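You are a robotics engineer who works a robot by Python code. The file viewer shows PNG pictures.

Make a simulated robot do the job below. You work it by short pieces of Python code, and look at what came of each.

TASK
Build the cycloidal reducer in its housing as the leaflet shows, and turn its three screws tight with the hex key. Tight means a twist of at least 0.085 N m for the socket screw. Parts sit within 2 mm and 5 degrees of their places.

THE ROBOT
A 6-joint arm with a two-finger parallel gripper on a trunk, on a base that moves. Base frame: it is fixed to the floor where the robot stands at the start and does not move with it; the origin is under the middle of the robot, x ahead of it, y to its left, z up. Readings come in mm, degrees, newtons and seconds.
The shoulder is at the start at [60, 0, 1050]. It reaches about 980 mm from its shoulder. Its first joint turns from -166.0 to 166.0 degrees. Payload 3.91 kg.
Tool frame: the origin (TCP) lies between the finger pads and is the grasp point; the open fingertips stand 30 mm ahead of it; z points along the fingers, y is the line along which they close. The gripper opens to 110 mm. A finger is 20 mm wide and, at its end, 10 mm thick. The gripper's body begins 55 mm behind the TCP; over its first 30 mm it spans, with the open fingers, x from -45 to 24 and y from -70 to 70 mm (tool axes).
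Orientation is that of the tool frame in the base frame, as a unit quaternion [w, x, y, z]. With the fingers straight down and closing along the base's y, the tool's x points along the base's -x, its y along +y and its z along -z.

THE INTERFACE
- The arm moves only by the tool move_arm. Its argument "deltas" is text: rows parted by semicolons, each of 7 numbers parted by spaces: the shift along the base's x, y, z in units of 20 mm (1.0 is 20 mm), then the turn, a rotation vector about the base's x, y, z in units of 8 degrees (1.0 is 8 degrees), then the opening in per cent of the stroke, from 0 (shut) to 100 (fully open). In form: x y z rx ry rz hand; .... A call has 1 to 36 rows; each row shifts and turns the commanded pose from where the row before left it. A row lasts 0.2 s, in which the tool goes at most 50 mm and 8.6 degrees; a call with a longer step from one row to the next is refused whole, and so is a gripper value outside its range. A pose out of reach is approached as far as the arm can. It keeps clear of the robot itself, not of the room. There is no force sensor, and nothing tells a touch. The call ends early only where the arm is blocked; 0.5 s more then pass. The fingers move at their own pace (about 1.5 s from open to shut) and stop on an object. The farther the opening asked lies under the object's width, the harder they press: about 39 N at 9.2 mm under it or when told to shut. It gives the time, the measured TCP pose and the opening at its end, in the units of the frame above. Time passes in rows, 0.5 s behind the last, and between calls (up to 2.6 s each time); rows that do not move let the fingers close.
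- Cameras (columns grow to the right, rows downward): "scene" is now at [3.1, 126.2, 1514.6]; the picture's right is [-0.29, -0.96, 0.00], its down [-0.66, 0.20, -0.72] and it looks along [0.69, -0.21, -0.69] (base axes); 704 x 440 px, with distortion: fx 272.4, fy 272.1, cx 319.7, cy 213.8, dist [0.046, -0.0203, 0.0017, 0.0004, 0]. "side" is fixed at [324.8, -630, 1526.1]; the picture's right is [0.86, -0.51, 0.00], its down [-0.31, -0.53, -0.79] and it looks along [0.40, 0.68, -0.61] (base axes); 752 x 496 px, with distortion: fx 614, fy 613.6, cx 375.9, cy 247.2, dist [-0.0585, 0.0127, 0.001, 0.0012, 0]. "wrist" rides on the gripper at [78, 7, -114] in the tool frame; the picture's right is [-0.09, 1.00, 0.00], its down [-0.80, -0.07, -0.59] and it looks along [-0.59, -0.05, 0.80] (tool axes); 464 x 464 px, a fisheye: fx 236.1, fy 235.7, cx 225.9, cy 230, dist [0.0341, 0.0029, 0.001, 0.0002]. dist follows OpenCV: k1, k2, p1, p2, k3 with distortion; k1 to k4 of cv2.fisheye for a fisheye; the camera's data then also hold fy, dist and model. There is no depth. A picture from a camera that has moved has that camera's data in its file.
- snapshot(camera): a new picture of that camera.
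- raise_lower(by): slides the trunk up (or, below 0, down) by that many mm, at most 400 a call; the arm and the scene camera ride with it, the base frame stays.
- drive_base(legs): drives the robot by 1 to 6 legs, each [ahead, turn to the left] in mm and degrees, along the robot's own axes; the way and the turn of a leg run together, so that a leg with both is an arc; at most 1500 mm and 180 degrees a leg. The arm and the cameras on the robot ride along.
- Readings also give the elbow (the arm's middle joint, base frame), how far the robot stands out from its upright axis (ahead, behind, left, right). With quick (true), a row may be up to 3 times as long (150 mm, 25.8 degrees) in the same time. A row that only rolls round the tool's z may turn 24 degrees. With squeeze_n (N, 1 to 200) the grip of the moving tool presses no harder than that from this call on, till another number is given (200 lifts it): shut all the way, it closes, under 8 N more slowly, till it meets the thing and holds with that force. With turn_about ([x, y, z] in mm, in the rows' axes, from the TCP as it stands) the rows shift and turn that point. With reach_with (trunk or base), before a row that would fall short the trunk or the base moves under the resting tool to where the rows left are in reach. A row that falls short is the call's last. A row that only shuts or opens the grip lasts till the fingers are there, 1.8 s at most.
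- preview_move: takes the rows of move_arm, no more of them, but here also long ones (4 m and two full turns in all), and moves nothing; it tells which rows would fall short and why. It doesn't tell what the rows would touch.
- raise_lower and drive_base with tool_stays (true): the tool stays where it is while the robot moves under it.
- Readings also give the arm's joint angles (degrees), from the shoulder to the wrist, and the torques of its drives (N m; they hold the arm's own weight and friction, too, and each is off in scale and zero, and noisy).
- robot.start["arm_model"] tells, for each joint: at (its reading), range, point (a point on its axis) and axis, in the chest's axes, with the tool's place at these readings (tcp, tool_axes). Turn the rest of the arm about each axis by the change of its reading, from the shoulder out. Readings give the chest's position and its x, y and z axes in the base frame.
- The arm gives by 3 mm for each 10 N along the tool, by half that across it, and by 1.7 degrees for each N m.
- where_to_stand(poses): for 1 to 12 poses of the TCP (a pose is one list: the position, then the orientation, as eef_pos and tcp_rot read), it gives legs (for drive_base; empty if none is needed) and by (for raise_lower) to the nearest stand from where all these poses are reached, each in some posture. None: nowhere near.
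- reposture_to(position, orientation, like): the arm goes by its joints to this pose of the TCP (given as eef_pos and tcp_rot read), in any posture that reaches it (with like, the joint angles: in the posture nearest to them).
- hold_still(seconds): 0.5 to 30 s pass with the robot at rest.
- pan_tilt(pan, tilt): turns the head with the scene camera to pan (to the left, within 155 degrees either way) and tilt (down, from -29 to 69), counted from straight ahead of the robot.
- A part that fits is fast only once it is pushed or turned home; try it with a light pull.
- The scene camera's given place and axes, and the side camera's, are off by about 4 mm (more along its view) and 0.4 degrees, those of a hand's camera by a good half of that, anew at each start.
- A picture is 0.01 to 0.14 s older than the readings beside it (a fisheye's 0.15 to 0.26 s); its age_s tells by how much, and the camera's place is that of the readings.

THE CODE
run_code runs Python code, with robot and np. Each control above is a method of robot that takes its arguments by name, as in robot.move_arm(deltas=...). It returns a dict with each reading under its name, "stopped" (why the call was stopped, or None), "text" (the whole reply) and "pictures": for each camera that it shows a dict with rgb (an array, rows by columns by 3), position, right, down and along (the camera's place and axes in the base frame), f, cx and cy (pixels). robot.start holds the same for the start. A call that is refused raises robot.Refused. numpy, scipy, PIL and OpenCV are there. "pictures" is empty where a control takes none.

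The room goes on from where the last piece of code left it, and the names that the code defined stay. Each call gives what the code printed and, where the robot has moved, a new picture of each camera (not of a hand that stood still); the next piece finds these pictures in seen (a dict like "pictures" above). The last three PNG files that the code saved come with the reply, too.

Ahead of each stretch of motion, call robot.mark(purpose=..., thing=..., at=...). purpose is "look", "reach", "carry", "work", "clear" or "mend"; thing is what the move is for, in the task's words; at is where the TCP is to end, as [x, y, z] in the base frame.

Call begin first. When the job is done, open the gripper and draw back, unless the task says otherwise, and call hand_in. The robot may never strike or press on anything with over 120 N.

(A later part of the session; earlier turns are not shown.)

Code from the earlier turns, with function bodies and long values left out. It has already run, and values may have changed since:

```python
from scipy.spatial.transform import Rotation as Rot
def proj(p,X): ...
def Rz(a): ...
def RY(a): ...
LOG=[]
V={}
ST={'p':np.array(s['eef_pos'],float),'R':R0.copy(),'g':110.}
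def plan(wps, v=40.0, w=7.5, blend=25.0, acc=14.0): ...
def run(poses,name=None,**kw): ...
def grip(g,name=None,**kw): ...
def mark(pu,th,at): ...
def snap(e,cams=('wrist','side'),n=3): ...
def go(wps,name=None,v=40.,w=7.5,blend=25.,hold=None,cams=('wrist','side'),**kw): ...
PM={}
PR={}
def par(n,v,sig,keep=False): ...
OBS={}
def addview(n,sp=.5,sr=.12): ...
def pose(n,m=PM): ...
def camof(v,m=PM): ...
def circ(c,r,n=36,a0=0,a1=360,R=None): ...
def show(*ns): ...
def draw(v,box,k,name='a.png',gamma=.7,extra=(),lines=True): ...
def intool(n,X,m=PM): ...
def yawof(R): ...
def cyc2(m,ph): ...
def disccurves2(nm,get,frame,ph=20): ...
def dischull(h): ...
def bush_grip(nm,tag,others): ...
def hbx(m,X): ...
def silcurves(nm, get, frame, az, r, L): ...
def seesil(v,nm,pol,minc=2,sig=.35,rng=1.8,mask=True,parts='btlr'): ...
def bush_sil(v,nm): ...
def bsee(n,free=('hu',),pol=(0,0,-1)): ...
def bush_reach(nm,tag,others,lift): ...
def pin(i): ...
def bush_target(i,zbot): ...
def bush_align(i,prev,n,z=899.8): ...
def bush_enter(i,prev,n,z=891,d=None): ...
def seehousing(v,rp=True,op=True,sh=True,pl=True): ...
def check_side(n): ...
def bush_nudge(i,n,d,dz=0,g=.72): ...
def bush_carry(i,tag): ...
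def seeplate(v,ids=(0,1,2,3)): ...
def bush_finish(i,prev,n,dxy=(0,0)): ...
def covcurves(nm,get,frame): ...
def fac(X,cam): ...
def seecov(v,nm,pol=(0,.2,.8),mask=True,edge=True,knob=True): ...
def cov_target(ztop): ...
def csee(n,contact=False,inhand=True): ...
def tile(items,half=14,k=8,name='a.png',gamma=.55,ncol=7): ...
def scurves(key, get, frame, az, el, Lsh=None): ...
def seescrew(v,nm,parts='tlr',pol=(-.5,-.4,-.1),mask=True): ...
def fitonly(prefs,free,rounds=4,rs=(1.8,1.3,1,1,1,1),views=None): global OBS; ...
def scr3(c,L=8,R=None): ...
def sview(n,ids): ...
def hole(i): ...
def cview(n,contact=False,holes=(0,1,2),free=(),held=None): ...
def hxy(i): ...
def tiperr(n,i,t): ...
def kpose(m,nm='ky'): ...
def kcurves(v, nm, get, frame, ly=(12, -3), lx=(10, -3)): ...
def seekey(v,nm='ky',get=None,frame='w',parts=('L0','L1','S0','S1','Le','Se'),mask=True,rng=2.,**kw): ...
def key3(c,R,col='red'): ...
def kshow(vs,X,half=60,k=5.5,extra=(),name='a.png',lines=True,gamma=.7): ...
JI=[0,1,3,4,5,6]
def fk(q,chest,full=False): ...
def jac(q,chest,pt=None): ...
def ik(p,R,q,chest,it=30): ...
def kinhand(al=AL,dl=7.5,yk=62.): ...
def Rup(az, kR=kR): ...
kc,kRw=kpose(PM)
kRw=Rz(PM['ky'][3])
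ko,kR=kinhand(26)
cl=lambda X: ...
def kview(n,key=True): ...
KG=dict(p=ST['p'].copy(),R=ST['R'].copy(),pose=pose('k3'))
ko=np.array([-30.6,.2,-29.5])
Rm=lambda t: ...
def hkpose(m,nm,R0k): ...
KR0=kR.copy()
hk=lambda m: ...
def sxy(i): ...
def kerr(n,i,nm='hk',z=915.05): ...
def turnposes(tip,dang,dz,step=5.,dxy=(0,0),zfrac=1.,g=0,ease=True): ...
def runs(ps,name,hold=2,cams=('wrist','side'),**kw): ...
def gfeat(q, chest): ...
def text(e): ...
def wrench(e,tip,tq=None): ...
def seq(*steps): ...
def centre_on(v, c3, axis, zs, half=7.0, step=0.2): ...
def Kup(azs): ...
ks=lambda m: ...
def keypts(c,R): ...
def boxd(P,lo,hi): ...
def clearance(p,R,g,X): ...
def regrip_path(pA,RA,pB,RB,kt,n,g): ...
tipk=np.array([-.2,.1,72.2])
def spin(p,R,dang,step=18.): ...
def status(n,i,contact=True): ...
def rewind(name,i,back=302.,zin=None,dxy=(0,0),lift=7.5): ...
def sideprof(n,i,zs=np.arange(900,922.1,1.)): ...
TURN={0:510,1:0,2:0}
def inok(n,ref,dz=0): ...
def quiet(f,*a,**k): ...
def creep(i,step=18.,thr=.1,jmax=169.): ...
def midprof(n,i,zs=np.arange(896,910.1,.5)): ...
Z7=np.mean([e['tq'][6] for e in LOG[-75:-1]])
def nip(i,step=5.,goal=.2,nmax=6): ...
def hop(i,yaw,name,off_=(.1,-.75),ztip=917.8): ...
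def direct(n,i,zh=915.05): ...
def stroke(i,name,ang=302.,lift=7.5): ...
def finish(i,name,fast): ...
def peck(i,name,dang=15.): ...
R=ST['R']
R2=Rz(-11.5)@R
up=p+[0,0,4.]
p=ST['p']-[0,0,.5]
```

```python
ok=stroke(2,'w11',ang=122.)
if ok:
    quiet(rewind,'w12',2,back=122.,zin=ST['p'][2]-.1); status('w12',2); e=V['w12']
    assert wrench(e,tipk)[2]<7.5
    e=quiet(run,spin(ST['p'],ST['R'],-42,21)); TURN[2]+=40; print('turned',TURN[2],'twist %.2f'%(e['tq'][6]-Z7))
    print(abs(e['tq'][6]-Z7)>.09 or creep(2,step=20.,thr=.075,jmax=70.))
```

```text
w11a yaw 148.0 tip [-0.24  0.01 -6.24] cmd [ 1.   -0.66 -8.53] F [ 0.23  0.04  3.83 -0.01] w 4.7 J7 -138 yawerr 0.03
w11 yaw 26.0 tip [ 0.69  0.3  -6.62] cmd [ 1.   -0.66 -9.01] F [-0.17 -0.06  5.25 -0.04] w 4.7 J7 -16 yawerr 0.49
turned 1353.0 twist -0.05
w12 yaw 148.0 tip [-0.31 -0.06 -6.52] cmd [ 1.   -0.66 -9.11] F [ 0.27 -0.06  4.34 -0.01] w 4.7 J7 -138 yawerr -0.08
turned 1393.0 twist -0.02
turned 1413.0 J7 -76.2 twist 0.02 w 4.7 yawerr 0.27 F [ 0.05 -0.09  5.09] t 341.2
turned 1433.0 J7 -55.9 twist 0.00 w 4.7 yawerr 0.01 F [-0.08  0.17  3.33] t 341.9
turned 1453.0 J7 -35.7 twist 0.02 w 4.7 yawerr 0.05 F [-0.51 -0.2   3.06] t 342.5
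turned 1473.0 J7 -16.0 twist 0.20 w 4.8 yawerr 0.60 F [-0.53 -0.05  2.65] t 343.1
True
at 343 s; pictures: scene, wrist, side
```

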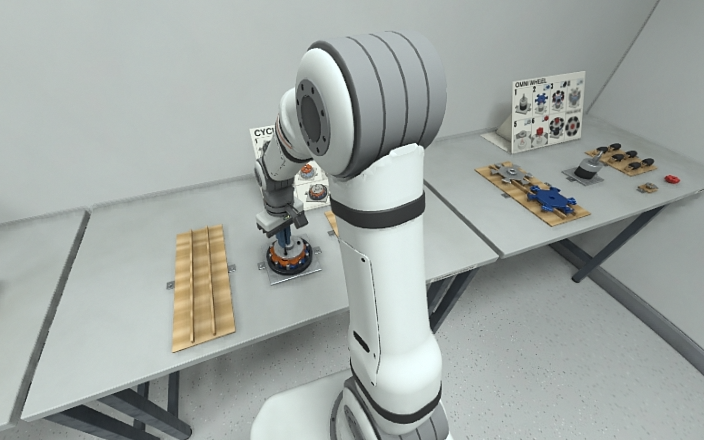

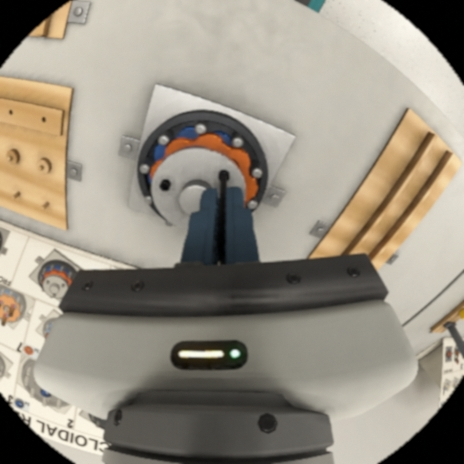

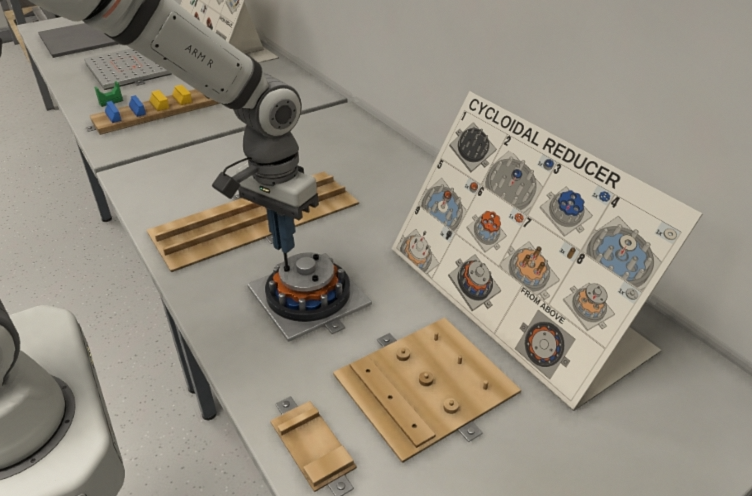

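```python
nip(2,step=5.,nmax=1)
run([(ST['p']+[0,0,.6],Rz(4.5)@ST['R'],0)]*2); print('unloaded twist',LOG[-1]['tq'][6]-Z7, 'yaw',yawof(ST['R']))
mark('clear','hex key',ST['p'])
e=grip(20,'x0'); e['pics']={}; snap(e)
v=cview('x0',holes=()); yk=yawof(ST['R'])
KS0=Kup(yk); par('ks2',np.r_[sxy(2),907.35,0,0,2.1],[.3,.3,.3,1.5,3,.5])
ks2=lambda m:hkpose(m,'ks2',KS0)
seekey(('x0','wrist'),'ks2',ks2,'w',parts=('L0','L1'),mask=False,ly=(10,78))
seekey(('x0','side'),'ks2',ks2,'w',parts=('L0','L1'),mask=False,ly=(64,82))
fitonly(['Kks2'],['ks2']); show('ks2'); c,R=ks2(PM); kk=key3(c,R,'yellow')
draw(('x0','wrist'),(170,140,280,275),7,extra=kk,gamma=.5)
draw(('x0','side'),(250,190,345,295),9,name='b.png',extra=kk)
```

```text
turned 1478.0 J7 -11.2 twist 0.20 w 4.8 yawerr 0.56 F [ 0.26 -0.46  2.83] t 343.6
None t 344.1 pos [577.9  76.1 980.6] err [-0.89  0.3   1.86] rot [ 0.14 -0.09 -0.09] w 4.7 stop None
    q [-10.3  15.5   0.  120.5   0.1  43.8 -15.1] tq [  0.21 -13.5   -0.26  -5.7   -0.08  -0.11   0.07] chest [  96.6   -0.2 1051.1]
unloaded twist 0.02256756756756758 yaw 25.50000000000002
x0 t 344.6 pos [577.8  78.  978. ] err [-0.99  2.2  -0.74] rot [ 0.14 -0.09 -0.09] w 19.6 stop None
    q [-10.3  15.6   0.  120.6   0.   43.6 -15.1] tq [ -0.08 -14.77  -0.19  -6.37  -0.08   0.     0.06] chest [  96.7   -0.2 1051. ]
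v_x0 [ 0.41 -0.3   1.2   0.07  0.1   0.  ] +- [0.16 0.16 0.19 0.08 0.09 0.07]
off [-0.52  0.32  0.83] [ 0.2  -0.07 -0.14]
ks2 [577.33  76.01 907.36   0.22  -0.09   1.42] +- [0.15 0.12 0.3  0.13 2.99 0.41]
at 345 s; pictures: scene, wrist, side, a.png, b.png
```

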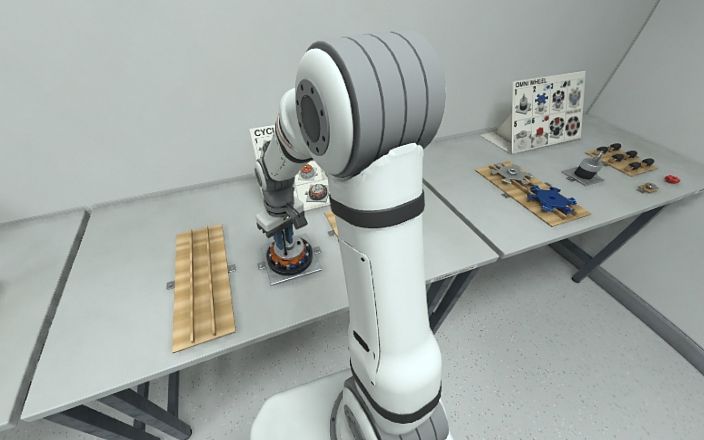

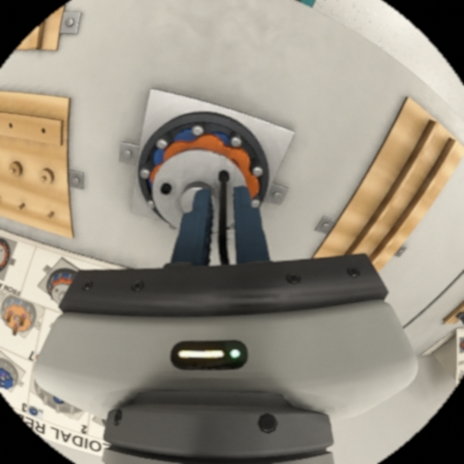

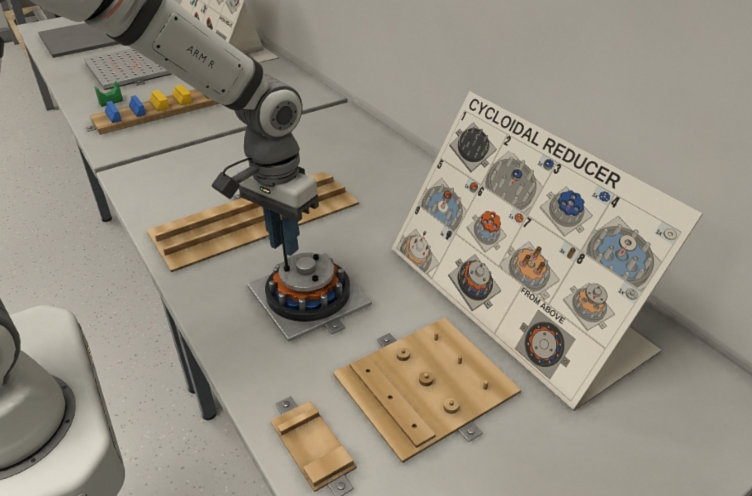

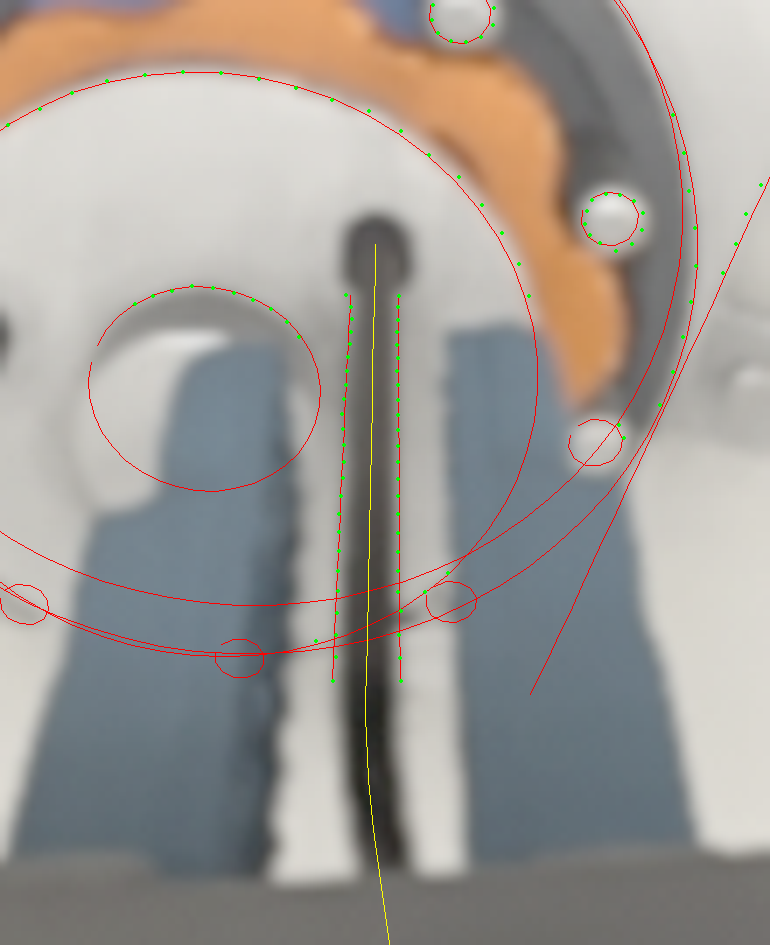

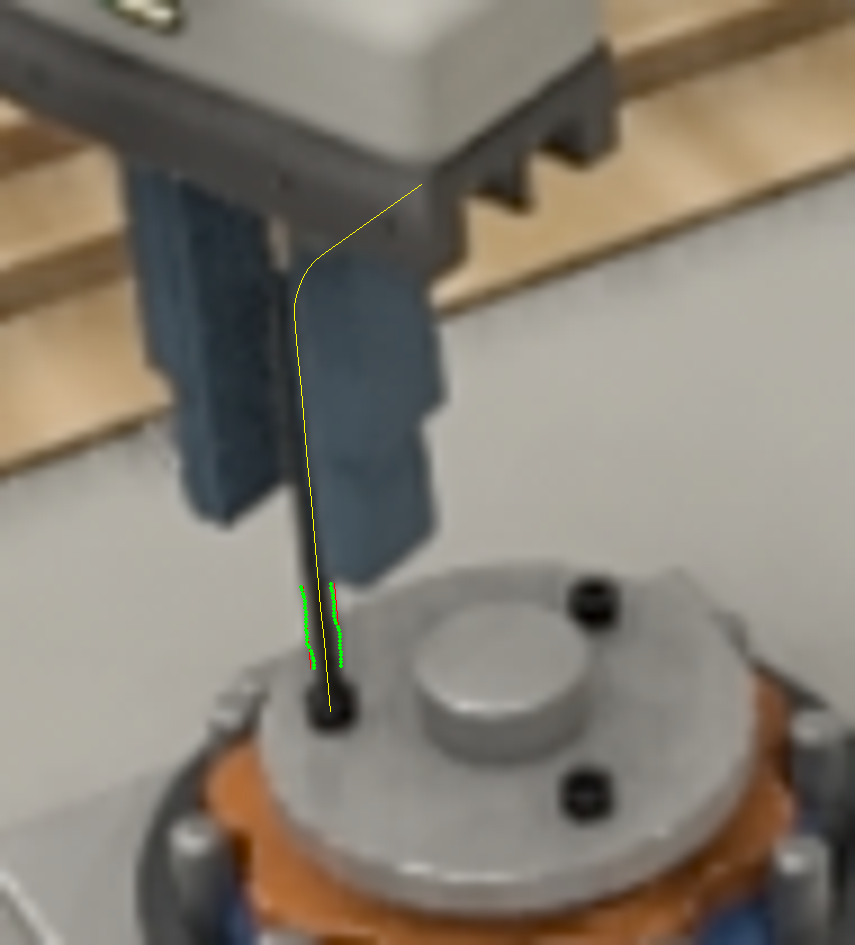

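```python
PM['ks2'][5]=1.0; c,R=ks2(PM); kt=PM['ks2'][:3].copy()
Rs_=R@kR.T; tips=ko+kR[:,1]*92; ps_=kt-Rs_@tips+[.6,.1,0]
ps=regrip_path(ST['p'],ST['R'],ps_,Rs_,kt,13,32); X=keypts(c,R); q=LOG[-1]['q'].copy(); Rp=ST['R']; okk=True
for p_,R_,g_ in ps:
    q=ik(p_,R_,q,LOG[-1]['chest']); cl_=clearance(p_,R_,g_,X); st=np.degrees(Rot.from_matrix(R_@Rp.T).magnitude()); lo=(p_+np.array([[x,y,30] for x in(-10,10) for y in(-26,26)])@R_.T)[:,2].min()
    print(np.round(p_),'clear %.1f'%cl_,np.round(q[JI]),'step %.1f'%st,'low %.0f'%lo); Rp=R_; okk&=cl_>5 and st<8.6 and lo>924
assert okk
mark('reach','hex key',ps_)
e=runs([(ST['p'],ST['R'],32)]+ps,'x1')
v=cview('x1',holes=())
for k in [k for k in OBS if k[1].startswith('Kks2') and k[0]==('x0','side')]: OBS.pop(k)
PR['ks2'][0][5]=1.; PR['ks2'][1][5]=1.5
seekey(('x1','wrist'),'ks2',ks2,'w',parts=('L0','L1'),mask=False,ly=(28,80))
seekey(('x1','side'),'ks2',ks2,'w',parts=('S0','S1','Se'),mask=False,lx=(14,-3))
fitonly(['Kks2'],['ks2']); show('ks2'); c,R=ks2(PM); kk=key3(c,R,'yellow'); tp,tR=pose('x1')
print('bend',intool('x1',c),'tip',intool('x1',PM['ks2'][:3]),'want',ko,tips,'rot',Rot.from_matrix(kR.T@tR.T@R).as_rotvec(degrees=True))
draw(('x1','wrist'),(170,140,280,275),7,extra=kk,gamma=.5)
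draw(('x1','side'),(250,190,345,295),9,name='b.png',extra=kk)
```

```text
[578.  76. 978.] clear 12.6 [-11.  16. 121.  -1.  42. -11.] step 3.2 low 948
[576.  78. 977.] clear 10.7 [-11.  15. 122.  -3.  40.  -3.] step 6.5 low 946
[575.  79. 975.] clear 8.7 [-13.  14. 124.  -6.  38.   9.] step 8.1 low 943
[573.  81. 973.] clear 7.2 [-14.  14. 125. -10.  36.  21.] step 8.1 low 941
[572.  82. 972.] clear 6.2 [-15.  14. 126. -15.  35.  34.] step 8.1 low 938
[572.  84. 970.] clear 6.1 [-17.  14. 126. -19.  34.  47.] step 8.1 low 936
[571.  85. 968.] clear 6.9 [-18.  14. 127. -24.  35.  60.] step 8.1 low 934
[571.  86. 966.] clear 7.9 [-20.  15. 127. -29.  36.  73.] step 8.1 low 932
[571.  87. 965.] clear 8.9 [-21.  15. 127. -32.  37.  85.] step 8.1 low 931
[572.  88. 963.] clear 10.1 [-22.  16. 126. -35.  39.  97.] step 8.1 low 930
[572.  89. 961.] clear 11.2 [-23.  17. 125. -37.  41. 107.] step 8.1 low 929
[572.  89. 960.] clear 12.2 [-24.  18. 125. -38.  43. 115.] step 6.5 low 928
[572.  89. 959.] clear 12.7 [-24.  19. 124. -39.  44. 118.] step 3.2 low 928
x1 t 348.4 pos [572.9  89.9 959.5] err [0.54 0.52 0.01] rot [-0.01 -0.25 -0.02] w 31.9 stop None
    q [-24.5  18.7   0.  124.3 -38.6  44.4 118.5] tq [  0.21 -15.01  -0.1   -5.62  -0.3    0.15   0.02] chest [  96.7   -0.2 1051. ]
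v_x1 [-0.63  0.34  0.16  0.3  -0.04 -0.15] +- [0.15 0.17 0.15 0.1  0.08 0.07]
off [-0.5   0.38  0.21] [ 0.16 -0.18 -0.19]
ks2 [577.66  76.1  907.3    0.15  -5.63   0.66] +- [0.1  0.1  0.2  0.11 0.58 0.14]
bend [-30.68  -0.09 -29.09] tip [ 9.37  0.08 53.65] want [-30.6   0.2 -29.5] [ 9.73  0.2  53.19] rot [-0.17 -5.72 -0.09]
at 348 s; pictures: scene, wrist, side, a.png, b.png
```

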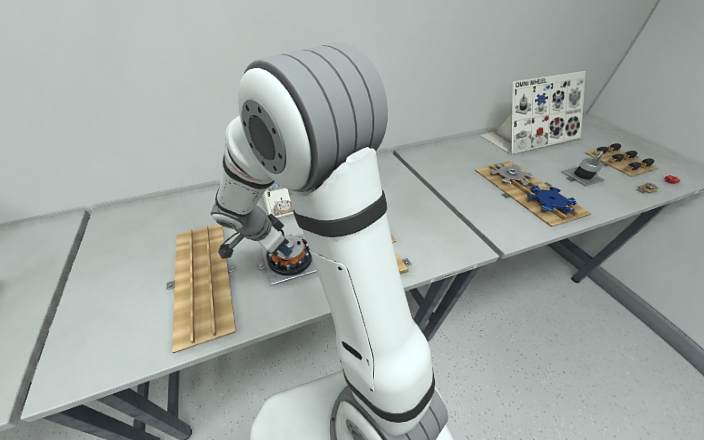

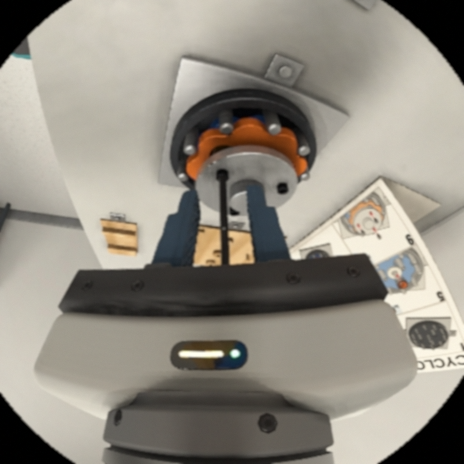

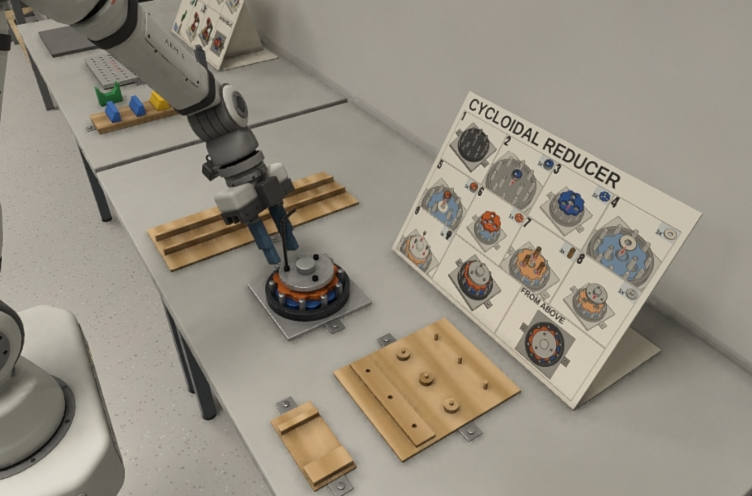

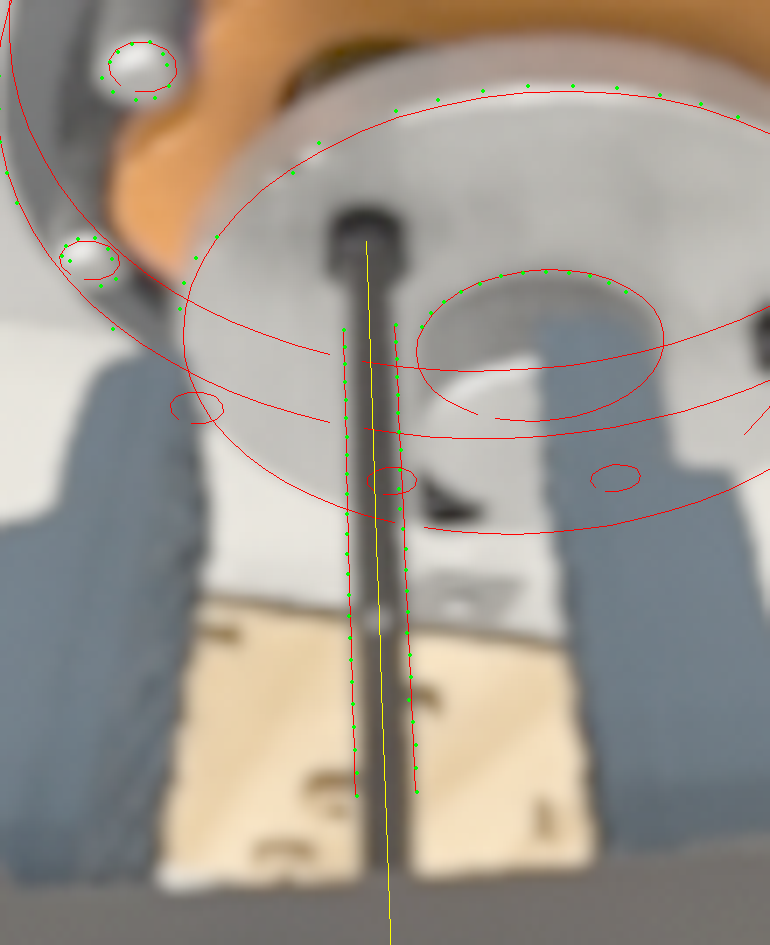

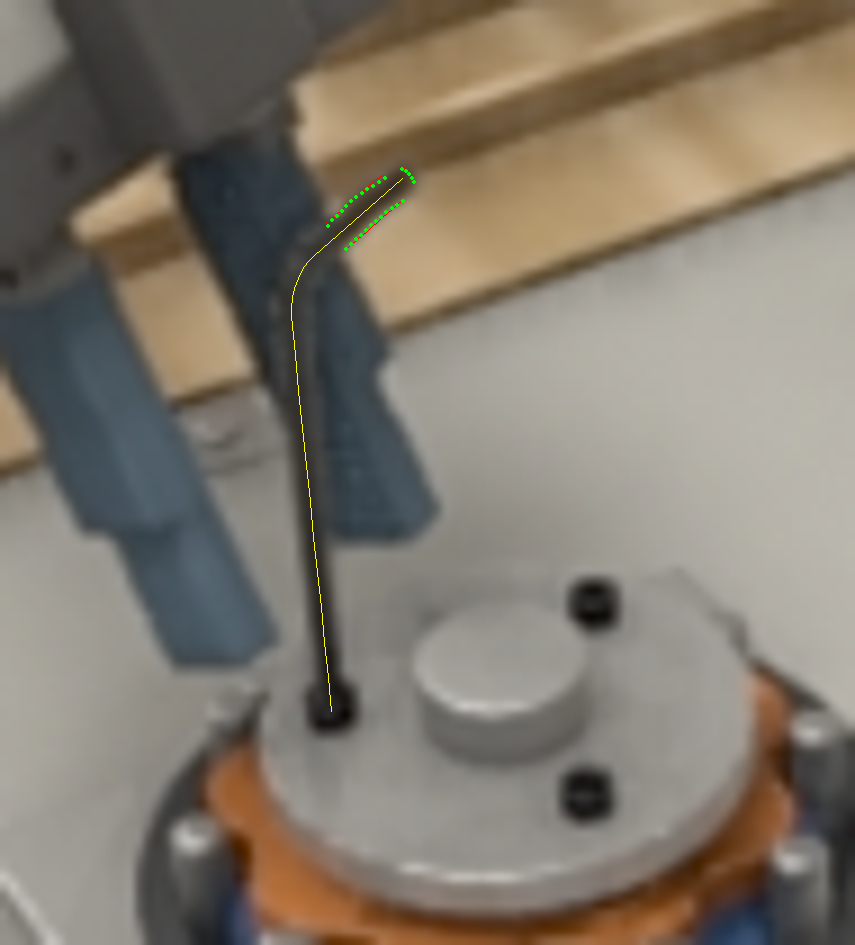

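```python
tipk=tips.copy()
ps=[(p_,R_,14) for p_,R_,g_ in seq((4.5,0,2),(0,0,1))]
run(ps); e=grip(0,'x2',squeeze_n=200); e['pics']={}; snap(e)
v=cview('x2',holes=(),contact=True); print(wrench(e,tipk))
par('hk3',np.r_[tips,0,0,0],[.6,.3,.6,.5,6,.3]); hk3=lambda m:hkpose(m,'hk3',KR0)
seekey(('x2','wrist'),'hk3',hk3,'t',parts=('L0','L1'),mask=False,ly=(76,82))
seekey(('x2','side'),'hk3',hk3,'t',parts=('S0','S1','Se'),mask=False,lx=(14,-3))
fitonly(['Khk3'],['hk3']); show('hk3'); tp,tR=pose('x2'); c,R=hk3(PM); kk=key3(tp+tR@c,tR@R,'yellow')
draw(('x2','side'),(250,190,345,295),9,name='b.png',extra=kk)
```

```text
None t 349.3 pos [570.8  90.2 959.9] err [-0.54  1.3   0.41] rot [-0.01 -0.01 -0.13] w 13.6 stop None
    q [-24.4  17.8   0.  125.8 -40.3  42.4 115.9] tq [  0.28 -14.18  -0.17  -6.02  -0.23   0.29   0.  ] chest [  96.7   -0.3 1051. ]
x2 t 349.9 pos [570.7  89.6 959.5] err [-0.64  0.7   0.01] rot [-0.09 -0.09 -0.02] w 4.6 stop None
    q [-24.4  17.8   0.  125.7 -40.4  42.3 116. ] tq [  0.27 -14.59  -0.12  -4.36  -0.24   0.53   0.05] chest [  96.8   -0.1 1051.1]
v_x2 [ 0.15 -0.23  0.23  0.2   0.03 -0.03] +- [0.16 0.18 0.18 0.1  0.09 0.08]
off [-0.51 -0.03  0.35] [ 0.16 -0.06 -0.07]
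[ 1.12  1.17  0.61 -0.01]
hk3 [ 9.81  0.25 53.51 -0.26 -1.76 -0.09] +- [0.52 0.08 0.31 0.39 1.4  0.28]
at 350 s; pictures: scene, wrist, side, b.png
```

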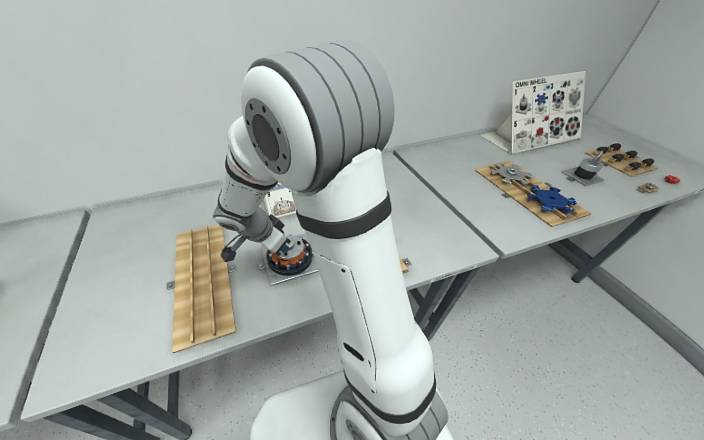

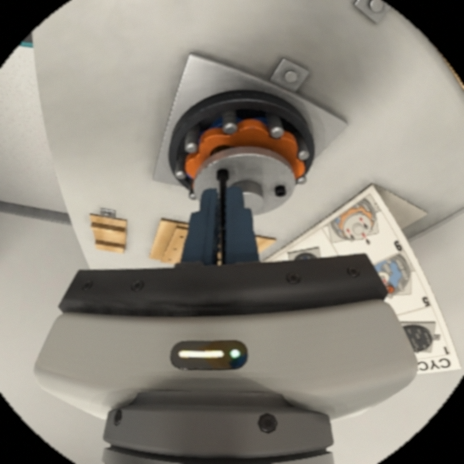

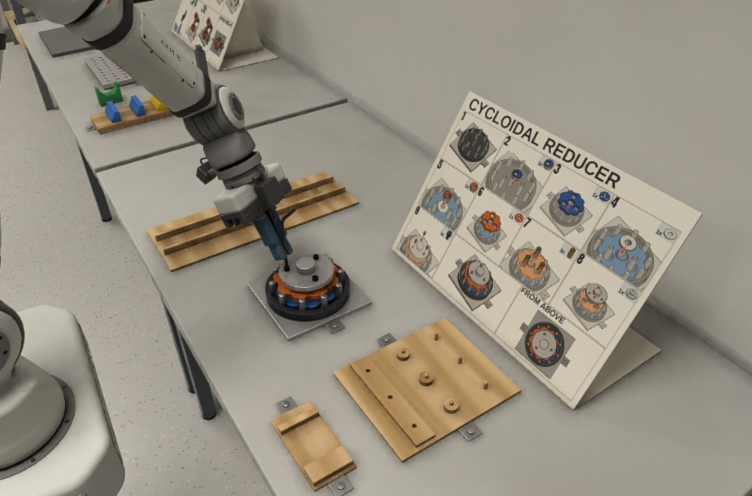

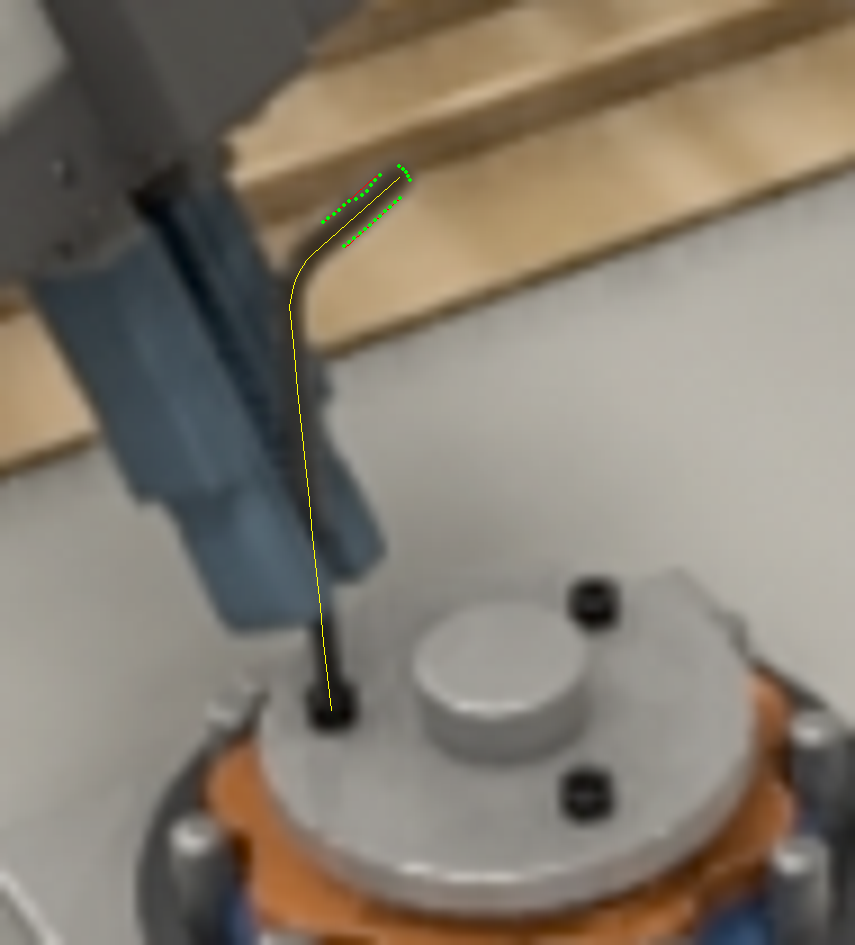

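```python
p0=ST['p'].copy(); R0_=ST['R'].copy(); R1=KG['R']; p1=KG['p']+kRw[:,0]*2.
rv=Rot.from_matrix(R1@R0_.T).as_rotvec(); Rm=lambda t:Rot.from_rotvec(rv*t).as_matrix()@R0_
wps=[(p0+[0,0,10],None,0,5),(p0+[-3,-4,42],None,0,20),(p1+[35,60,110],Rm(.7),0,35),(p1+[0,0,36],R1,0,30),(p1+[0,0,7],R1,0,10)]
ps=plan(wps,blend=16); q=LOG[-1]['q'].copy(); okk=True
for p_,R_,g_ in ps:
    q=ik(p_,R_,q,LOG[-1]['chest']); t=p_+R_@tips
    if np.hypot(*(t[:2]-PM['hs'][:2]))<75 and np.hypot(*(t[:2]-sxy(2)))>8: okk&=t[2]>930
    okk&=q[5]>25
print(okk,len(ps),np.round(q[JI])); assert okk
mark('carry','hex key',p1)
e=go(wps,'x3',blend=16)
v=kview('x3',key=False); tp,tR=pose('x3'); c,R=hk3(PM)
print('bend rel rest',(tp+tR@c-kc)@kRw,'tip',(tp+tR@PM['hk3'][:3]-kc-kRw[:,1]*92)@kRw,'short end',(tp+tR@(c+R[:,0]*33)-kc-kRw[:,0]*33)@kRw)
draw(v,(170,130,330,280),6,extra=key3(*kpose(PM),'yellow')+key3(tp+tR@c,tR@R,'cyan'),lines=False)
```

```text
True 19 [ 50.  47. 109.  31.  85.  14.]
x3 t 354.3 pos [ 464.7 -201.1  888. ] err [-0.33  0.5   0.41] rot [ 0.28  0.02 -0.23] w 4.6 stop None
    q [ 49.9  46.3   0.  109.5  31.4  84.6  13.7] tq [ -0.1  -20.89  -0.3   -3.76   0.27   1.19   0.07] chest [  96.8   -0.4 1051. ]
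v_x3 [ 0.1   0.31 -0.46 -0.2   0.09  0.13] +- [0.21 0.24 0.32 0.09 0.09 0.08]
off [-0.5   0.8  -0.34] [ 0.05  0.11 -0.04]
corner in tool [-37.54  -2.52 -27.69] tip [ 2.7  -2.19 55.04] design [-30.6   0.2 -29.5] [ 9.73  0.2  53.19]
bend rel rest [2.63 1.82 7.37] tip [2.45 1.75 7.06] short end [2.61 1.89 8.32]
at 354 s; pictures: scene, wrist, side, a.png
```

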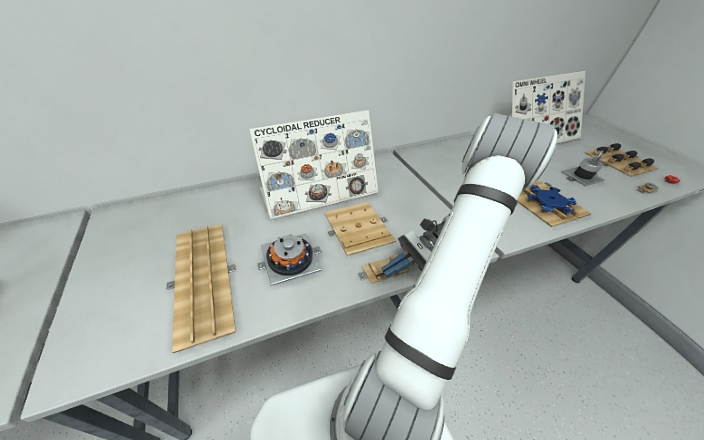

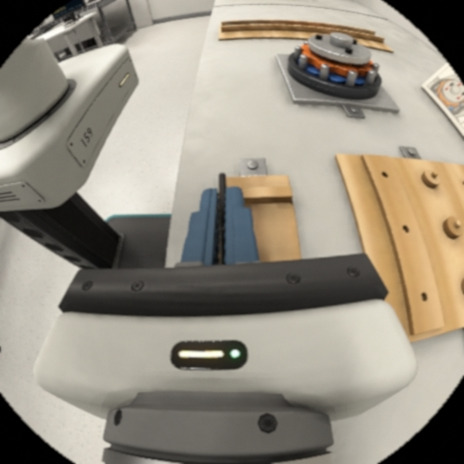

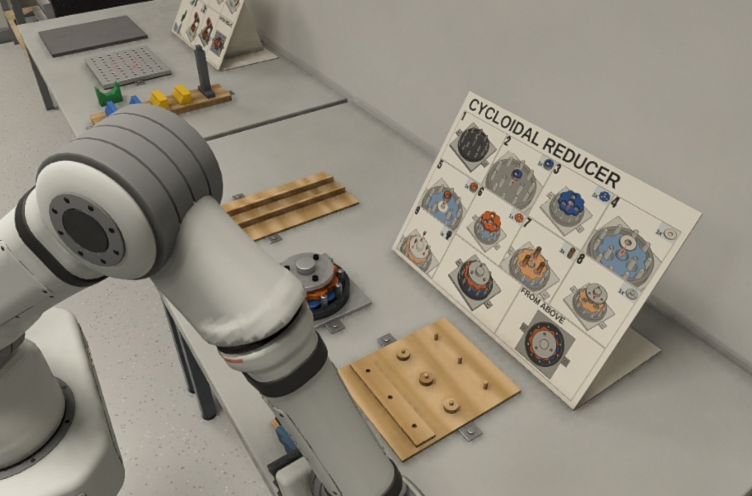

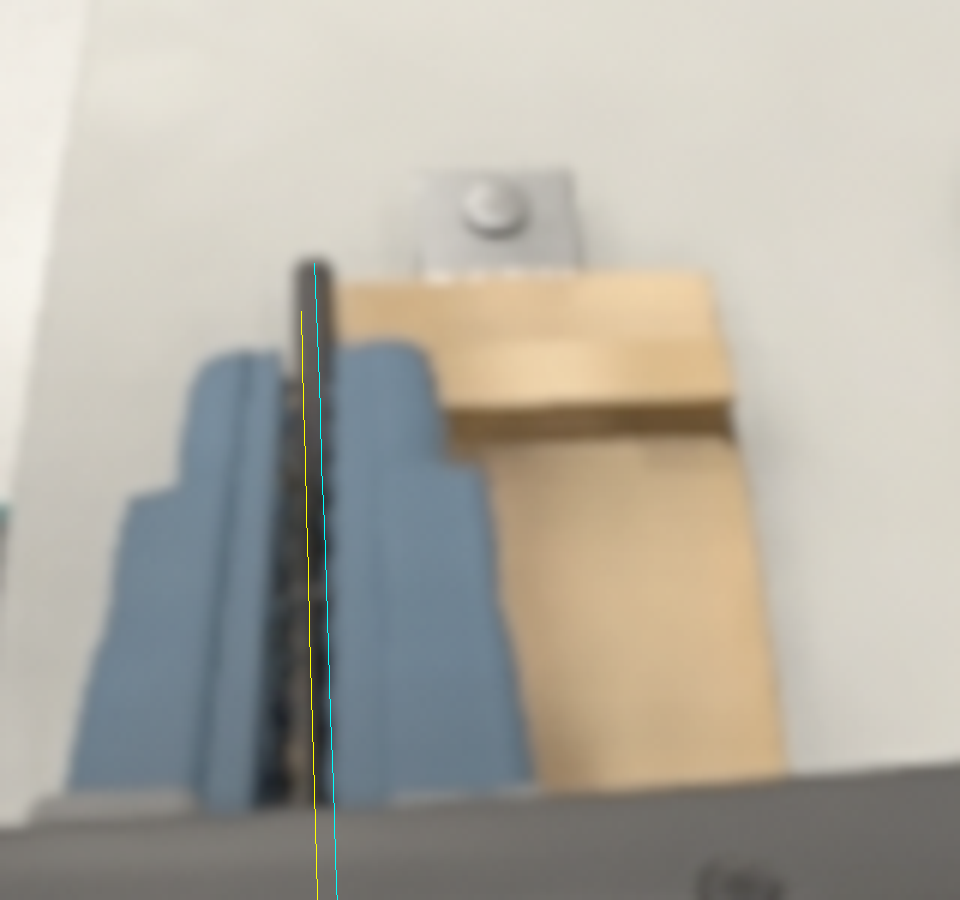

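```python
e=go([(ST['p']+[0,-1.,-7.6],None,0,2.5)],hold=1); print(wrench(e,np.array([-5,0,22.])))
mark('clear','hex key',ST['p']+[0,0,40])
e=grip(26,'x4'); e['pics']={}; snap(e)
v=kview('x4',key=False)
draw(v,(170,130,330,280),6,extra=key3(*kpose(PM),'yellow'),lines=False)
```

```text
None t 355.5 pos [ 465.6 -201.   881.8] err [0.57 1.6  1.81] rot [ 0.32 -0.02 -0.16] w 4.6 stop None
    q [ 49.9  47.2   0.  109.   31.4  84.1  13.4] tq [  0.92 -18.48  -0.15  -2.84  -0.15   0.26   0.03] chest [  96.6   -0.2 1051.1]
[ 1.45 -0.01  4.15  0.06]
x4 t 356.3 pos [ 464.6 -200.8  880.1] err [-0.43  1.8   0.11] rot [ 0.32 -0.02 -0.16] w 26.4 stop None
    q [ 49.9  47.3   0.  109.   31.4  84.   13.4] tq [ -0.09 -20.91  -0.15  -3.65   0.26   1.08   0.05] chest [  96.8   -0.3 1051. ]
v_x4 [-0.21 -0.16 -0.46 -0.01  0.03  0.01] +- [0.19 0.21 0.29 0.08 0.09 0.08]
off [-0.17  0.41 -0.69] [ 0.2   0.05 -0.17]
corner in tool [-29.7   -2.67 -29.97] tip [10.34 -2.54 52.86] design [-30.6   0.2 -29.5] [ 9.73  0.2  53.19]
at 356 s; pictures: scene, wrist, side, a.png
```

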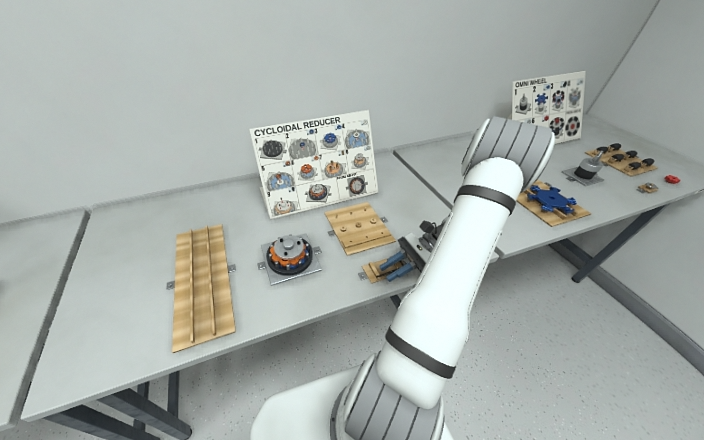

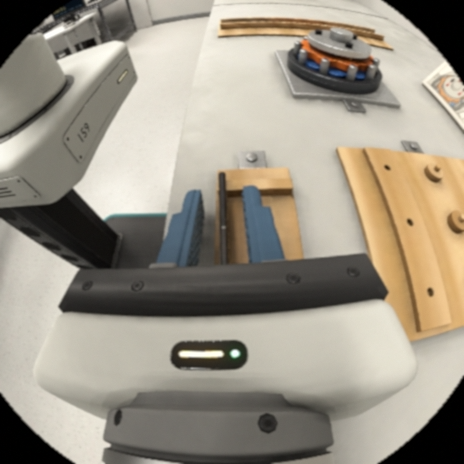

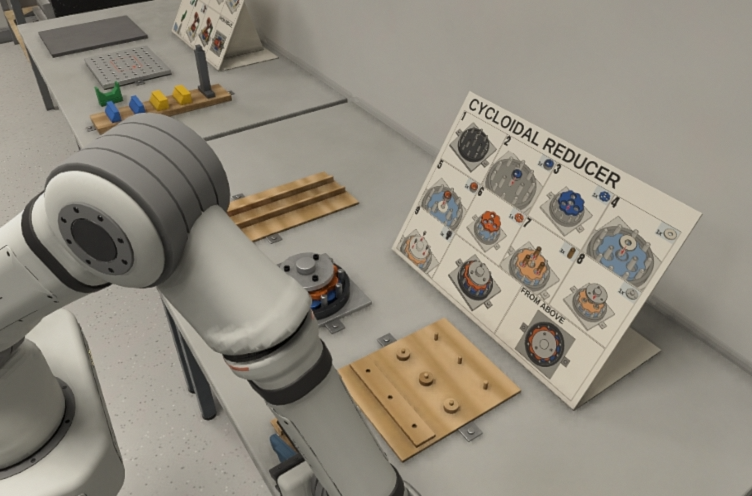

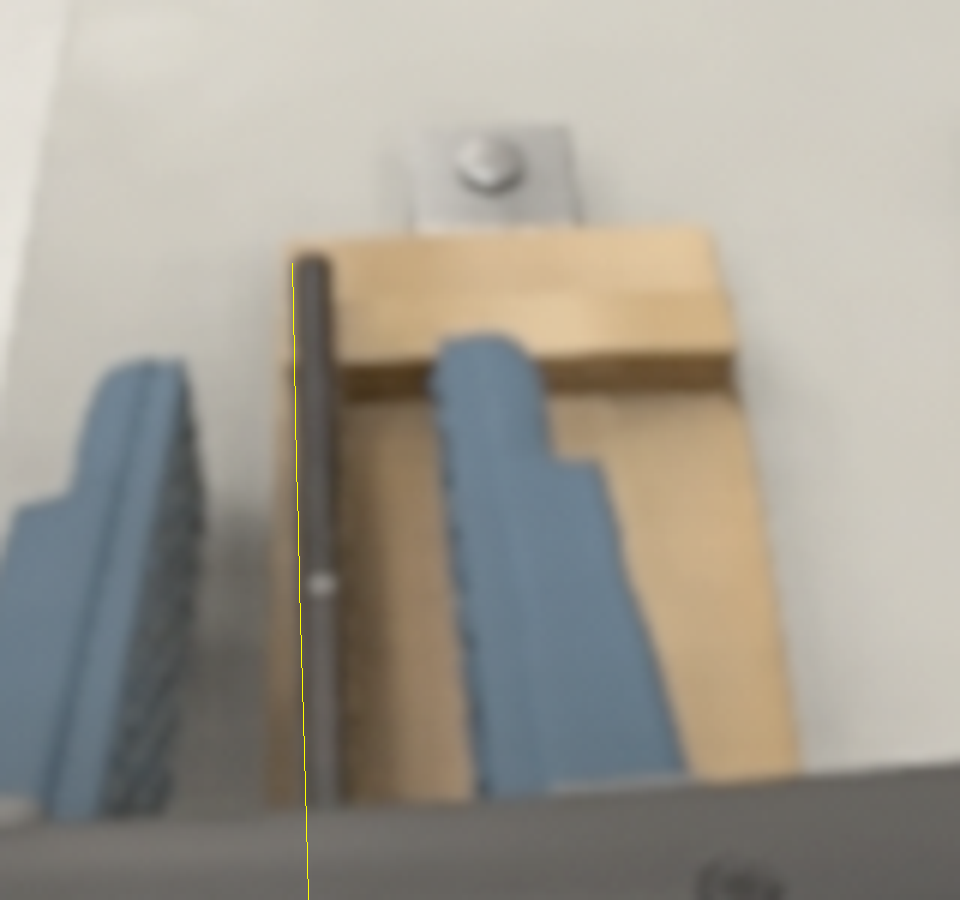

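```python
p0=ST['p'].copy(); pe=np.array([465,-70,1020.]); Re=RY(-85)
rv=Rot.from_matrix(Re@ST['R'].T).as_rotvec(); Re=Rot.from_rotvec(rv*.75).as_matrix()@ST['R']
mark('clear','hex key',pe)
e=go([(p0+[0,0,45],None,26,18),(pe,Re,110,40)],'end',blend=18,hold=3,cams=('wrist','side','scene'))
addview('end')
draw(('end','side'),(235,225,385,350),8,name='a.png',lines=False)
draw(('end','side'),(255,385,375,495),8,name='b.png',lines=False,extra=key3(*kpose(PM),'yellow'))
cam=camof(('end','wrist')); uv=proj(cam,np.array([[604,63,895.]]))[0].astype(int)
draw(('end','wrist'),(uv[0]-75,uv[1]-65,uv[0]+75,uv[1]+65),7,name='c.png',lines=False,extra=[(cl(circ(PM['cp'][:3],43)),'red')]+[(cl(circ(np.r_[sxy(i),911.1],4.9)),'lime') for i in range(3)])
```

```text
end t 359.0 pos [ 463.3  -68.6 1020.1] err [-1.7  1.4  0.1] rot [ 0.36 -0.26 -0.24] w 109.3 stop None
    q [ 21.9   1.1   0.  133.4  18.1  54.2  51.5] tq [ 0.54 -8.51 -0.27 -6.7   0.34  0.25  0.02] chest [  96.6   -0.2 1051. ]
at 359 s; pictures: scene, wrist, side, a.png, b.png, c.png
```

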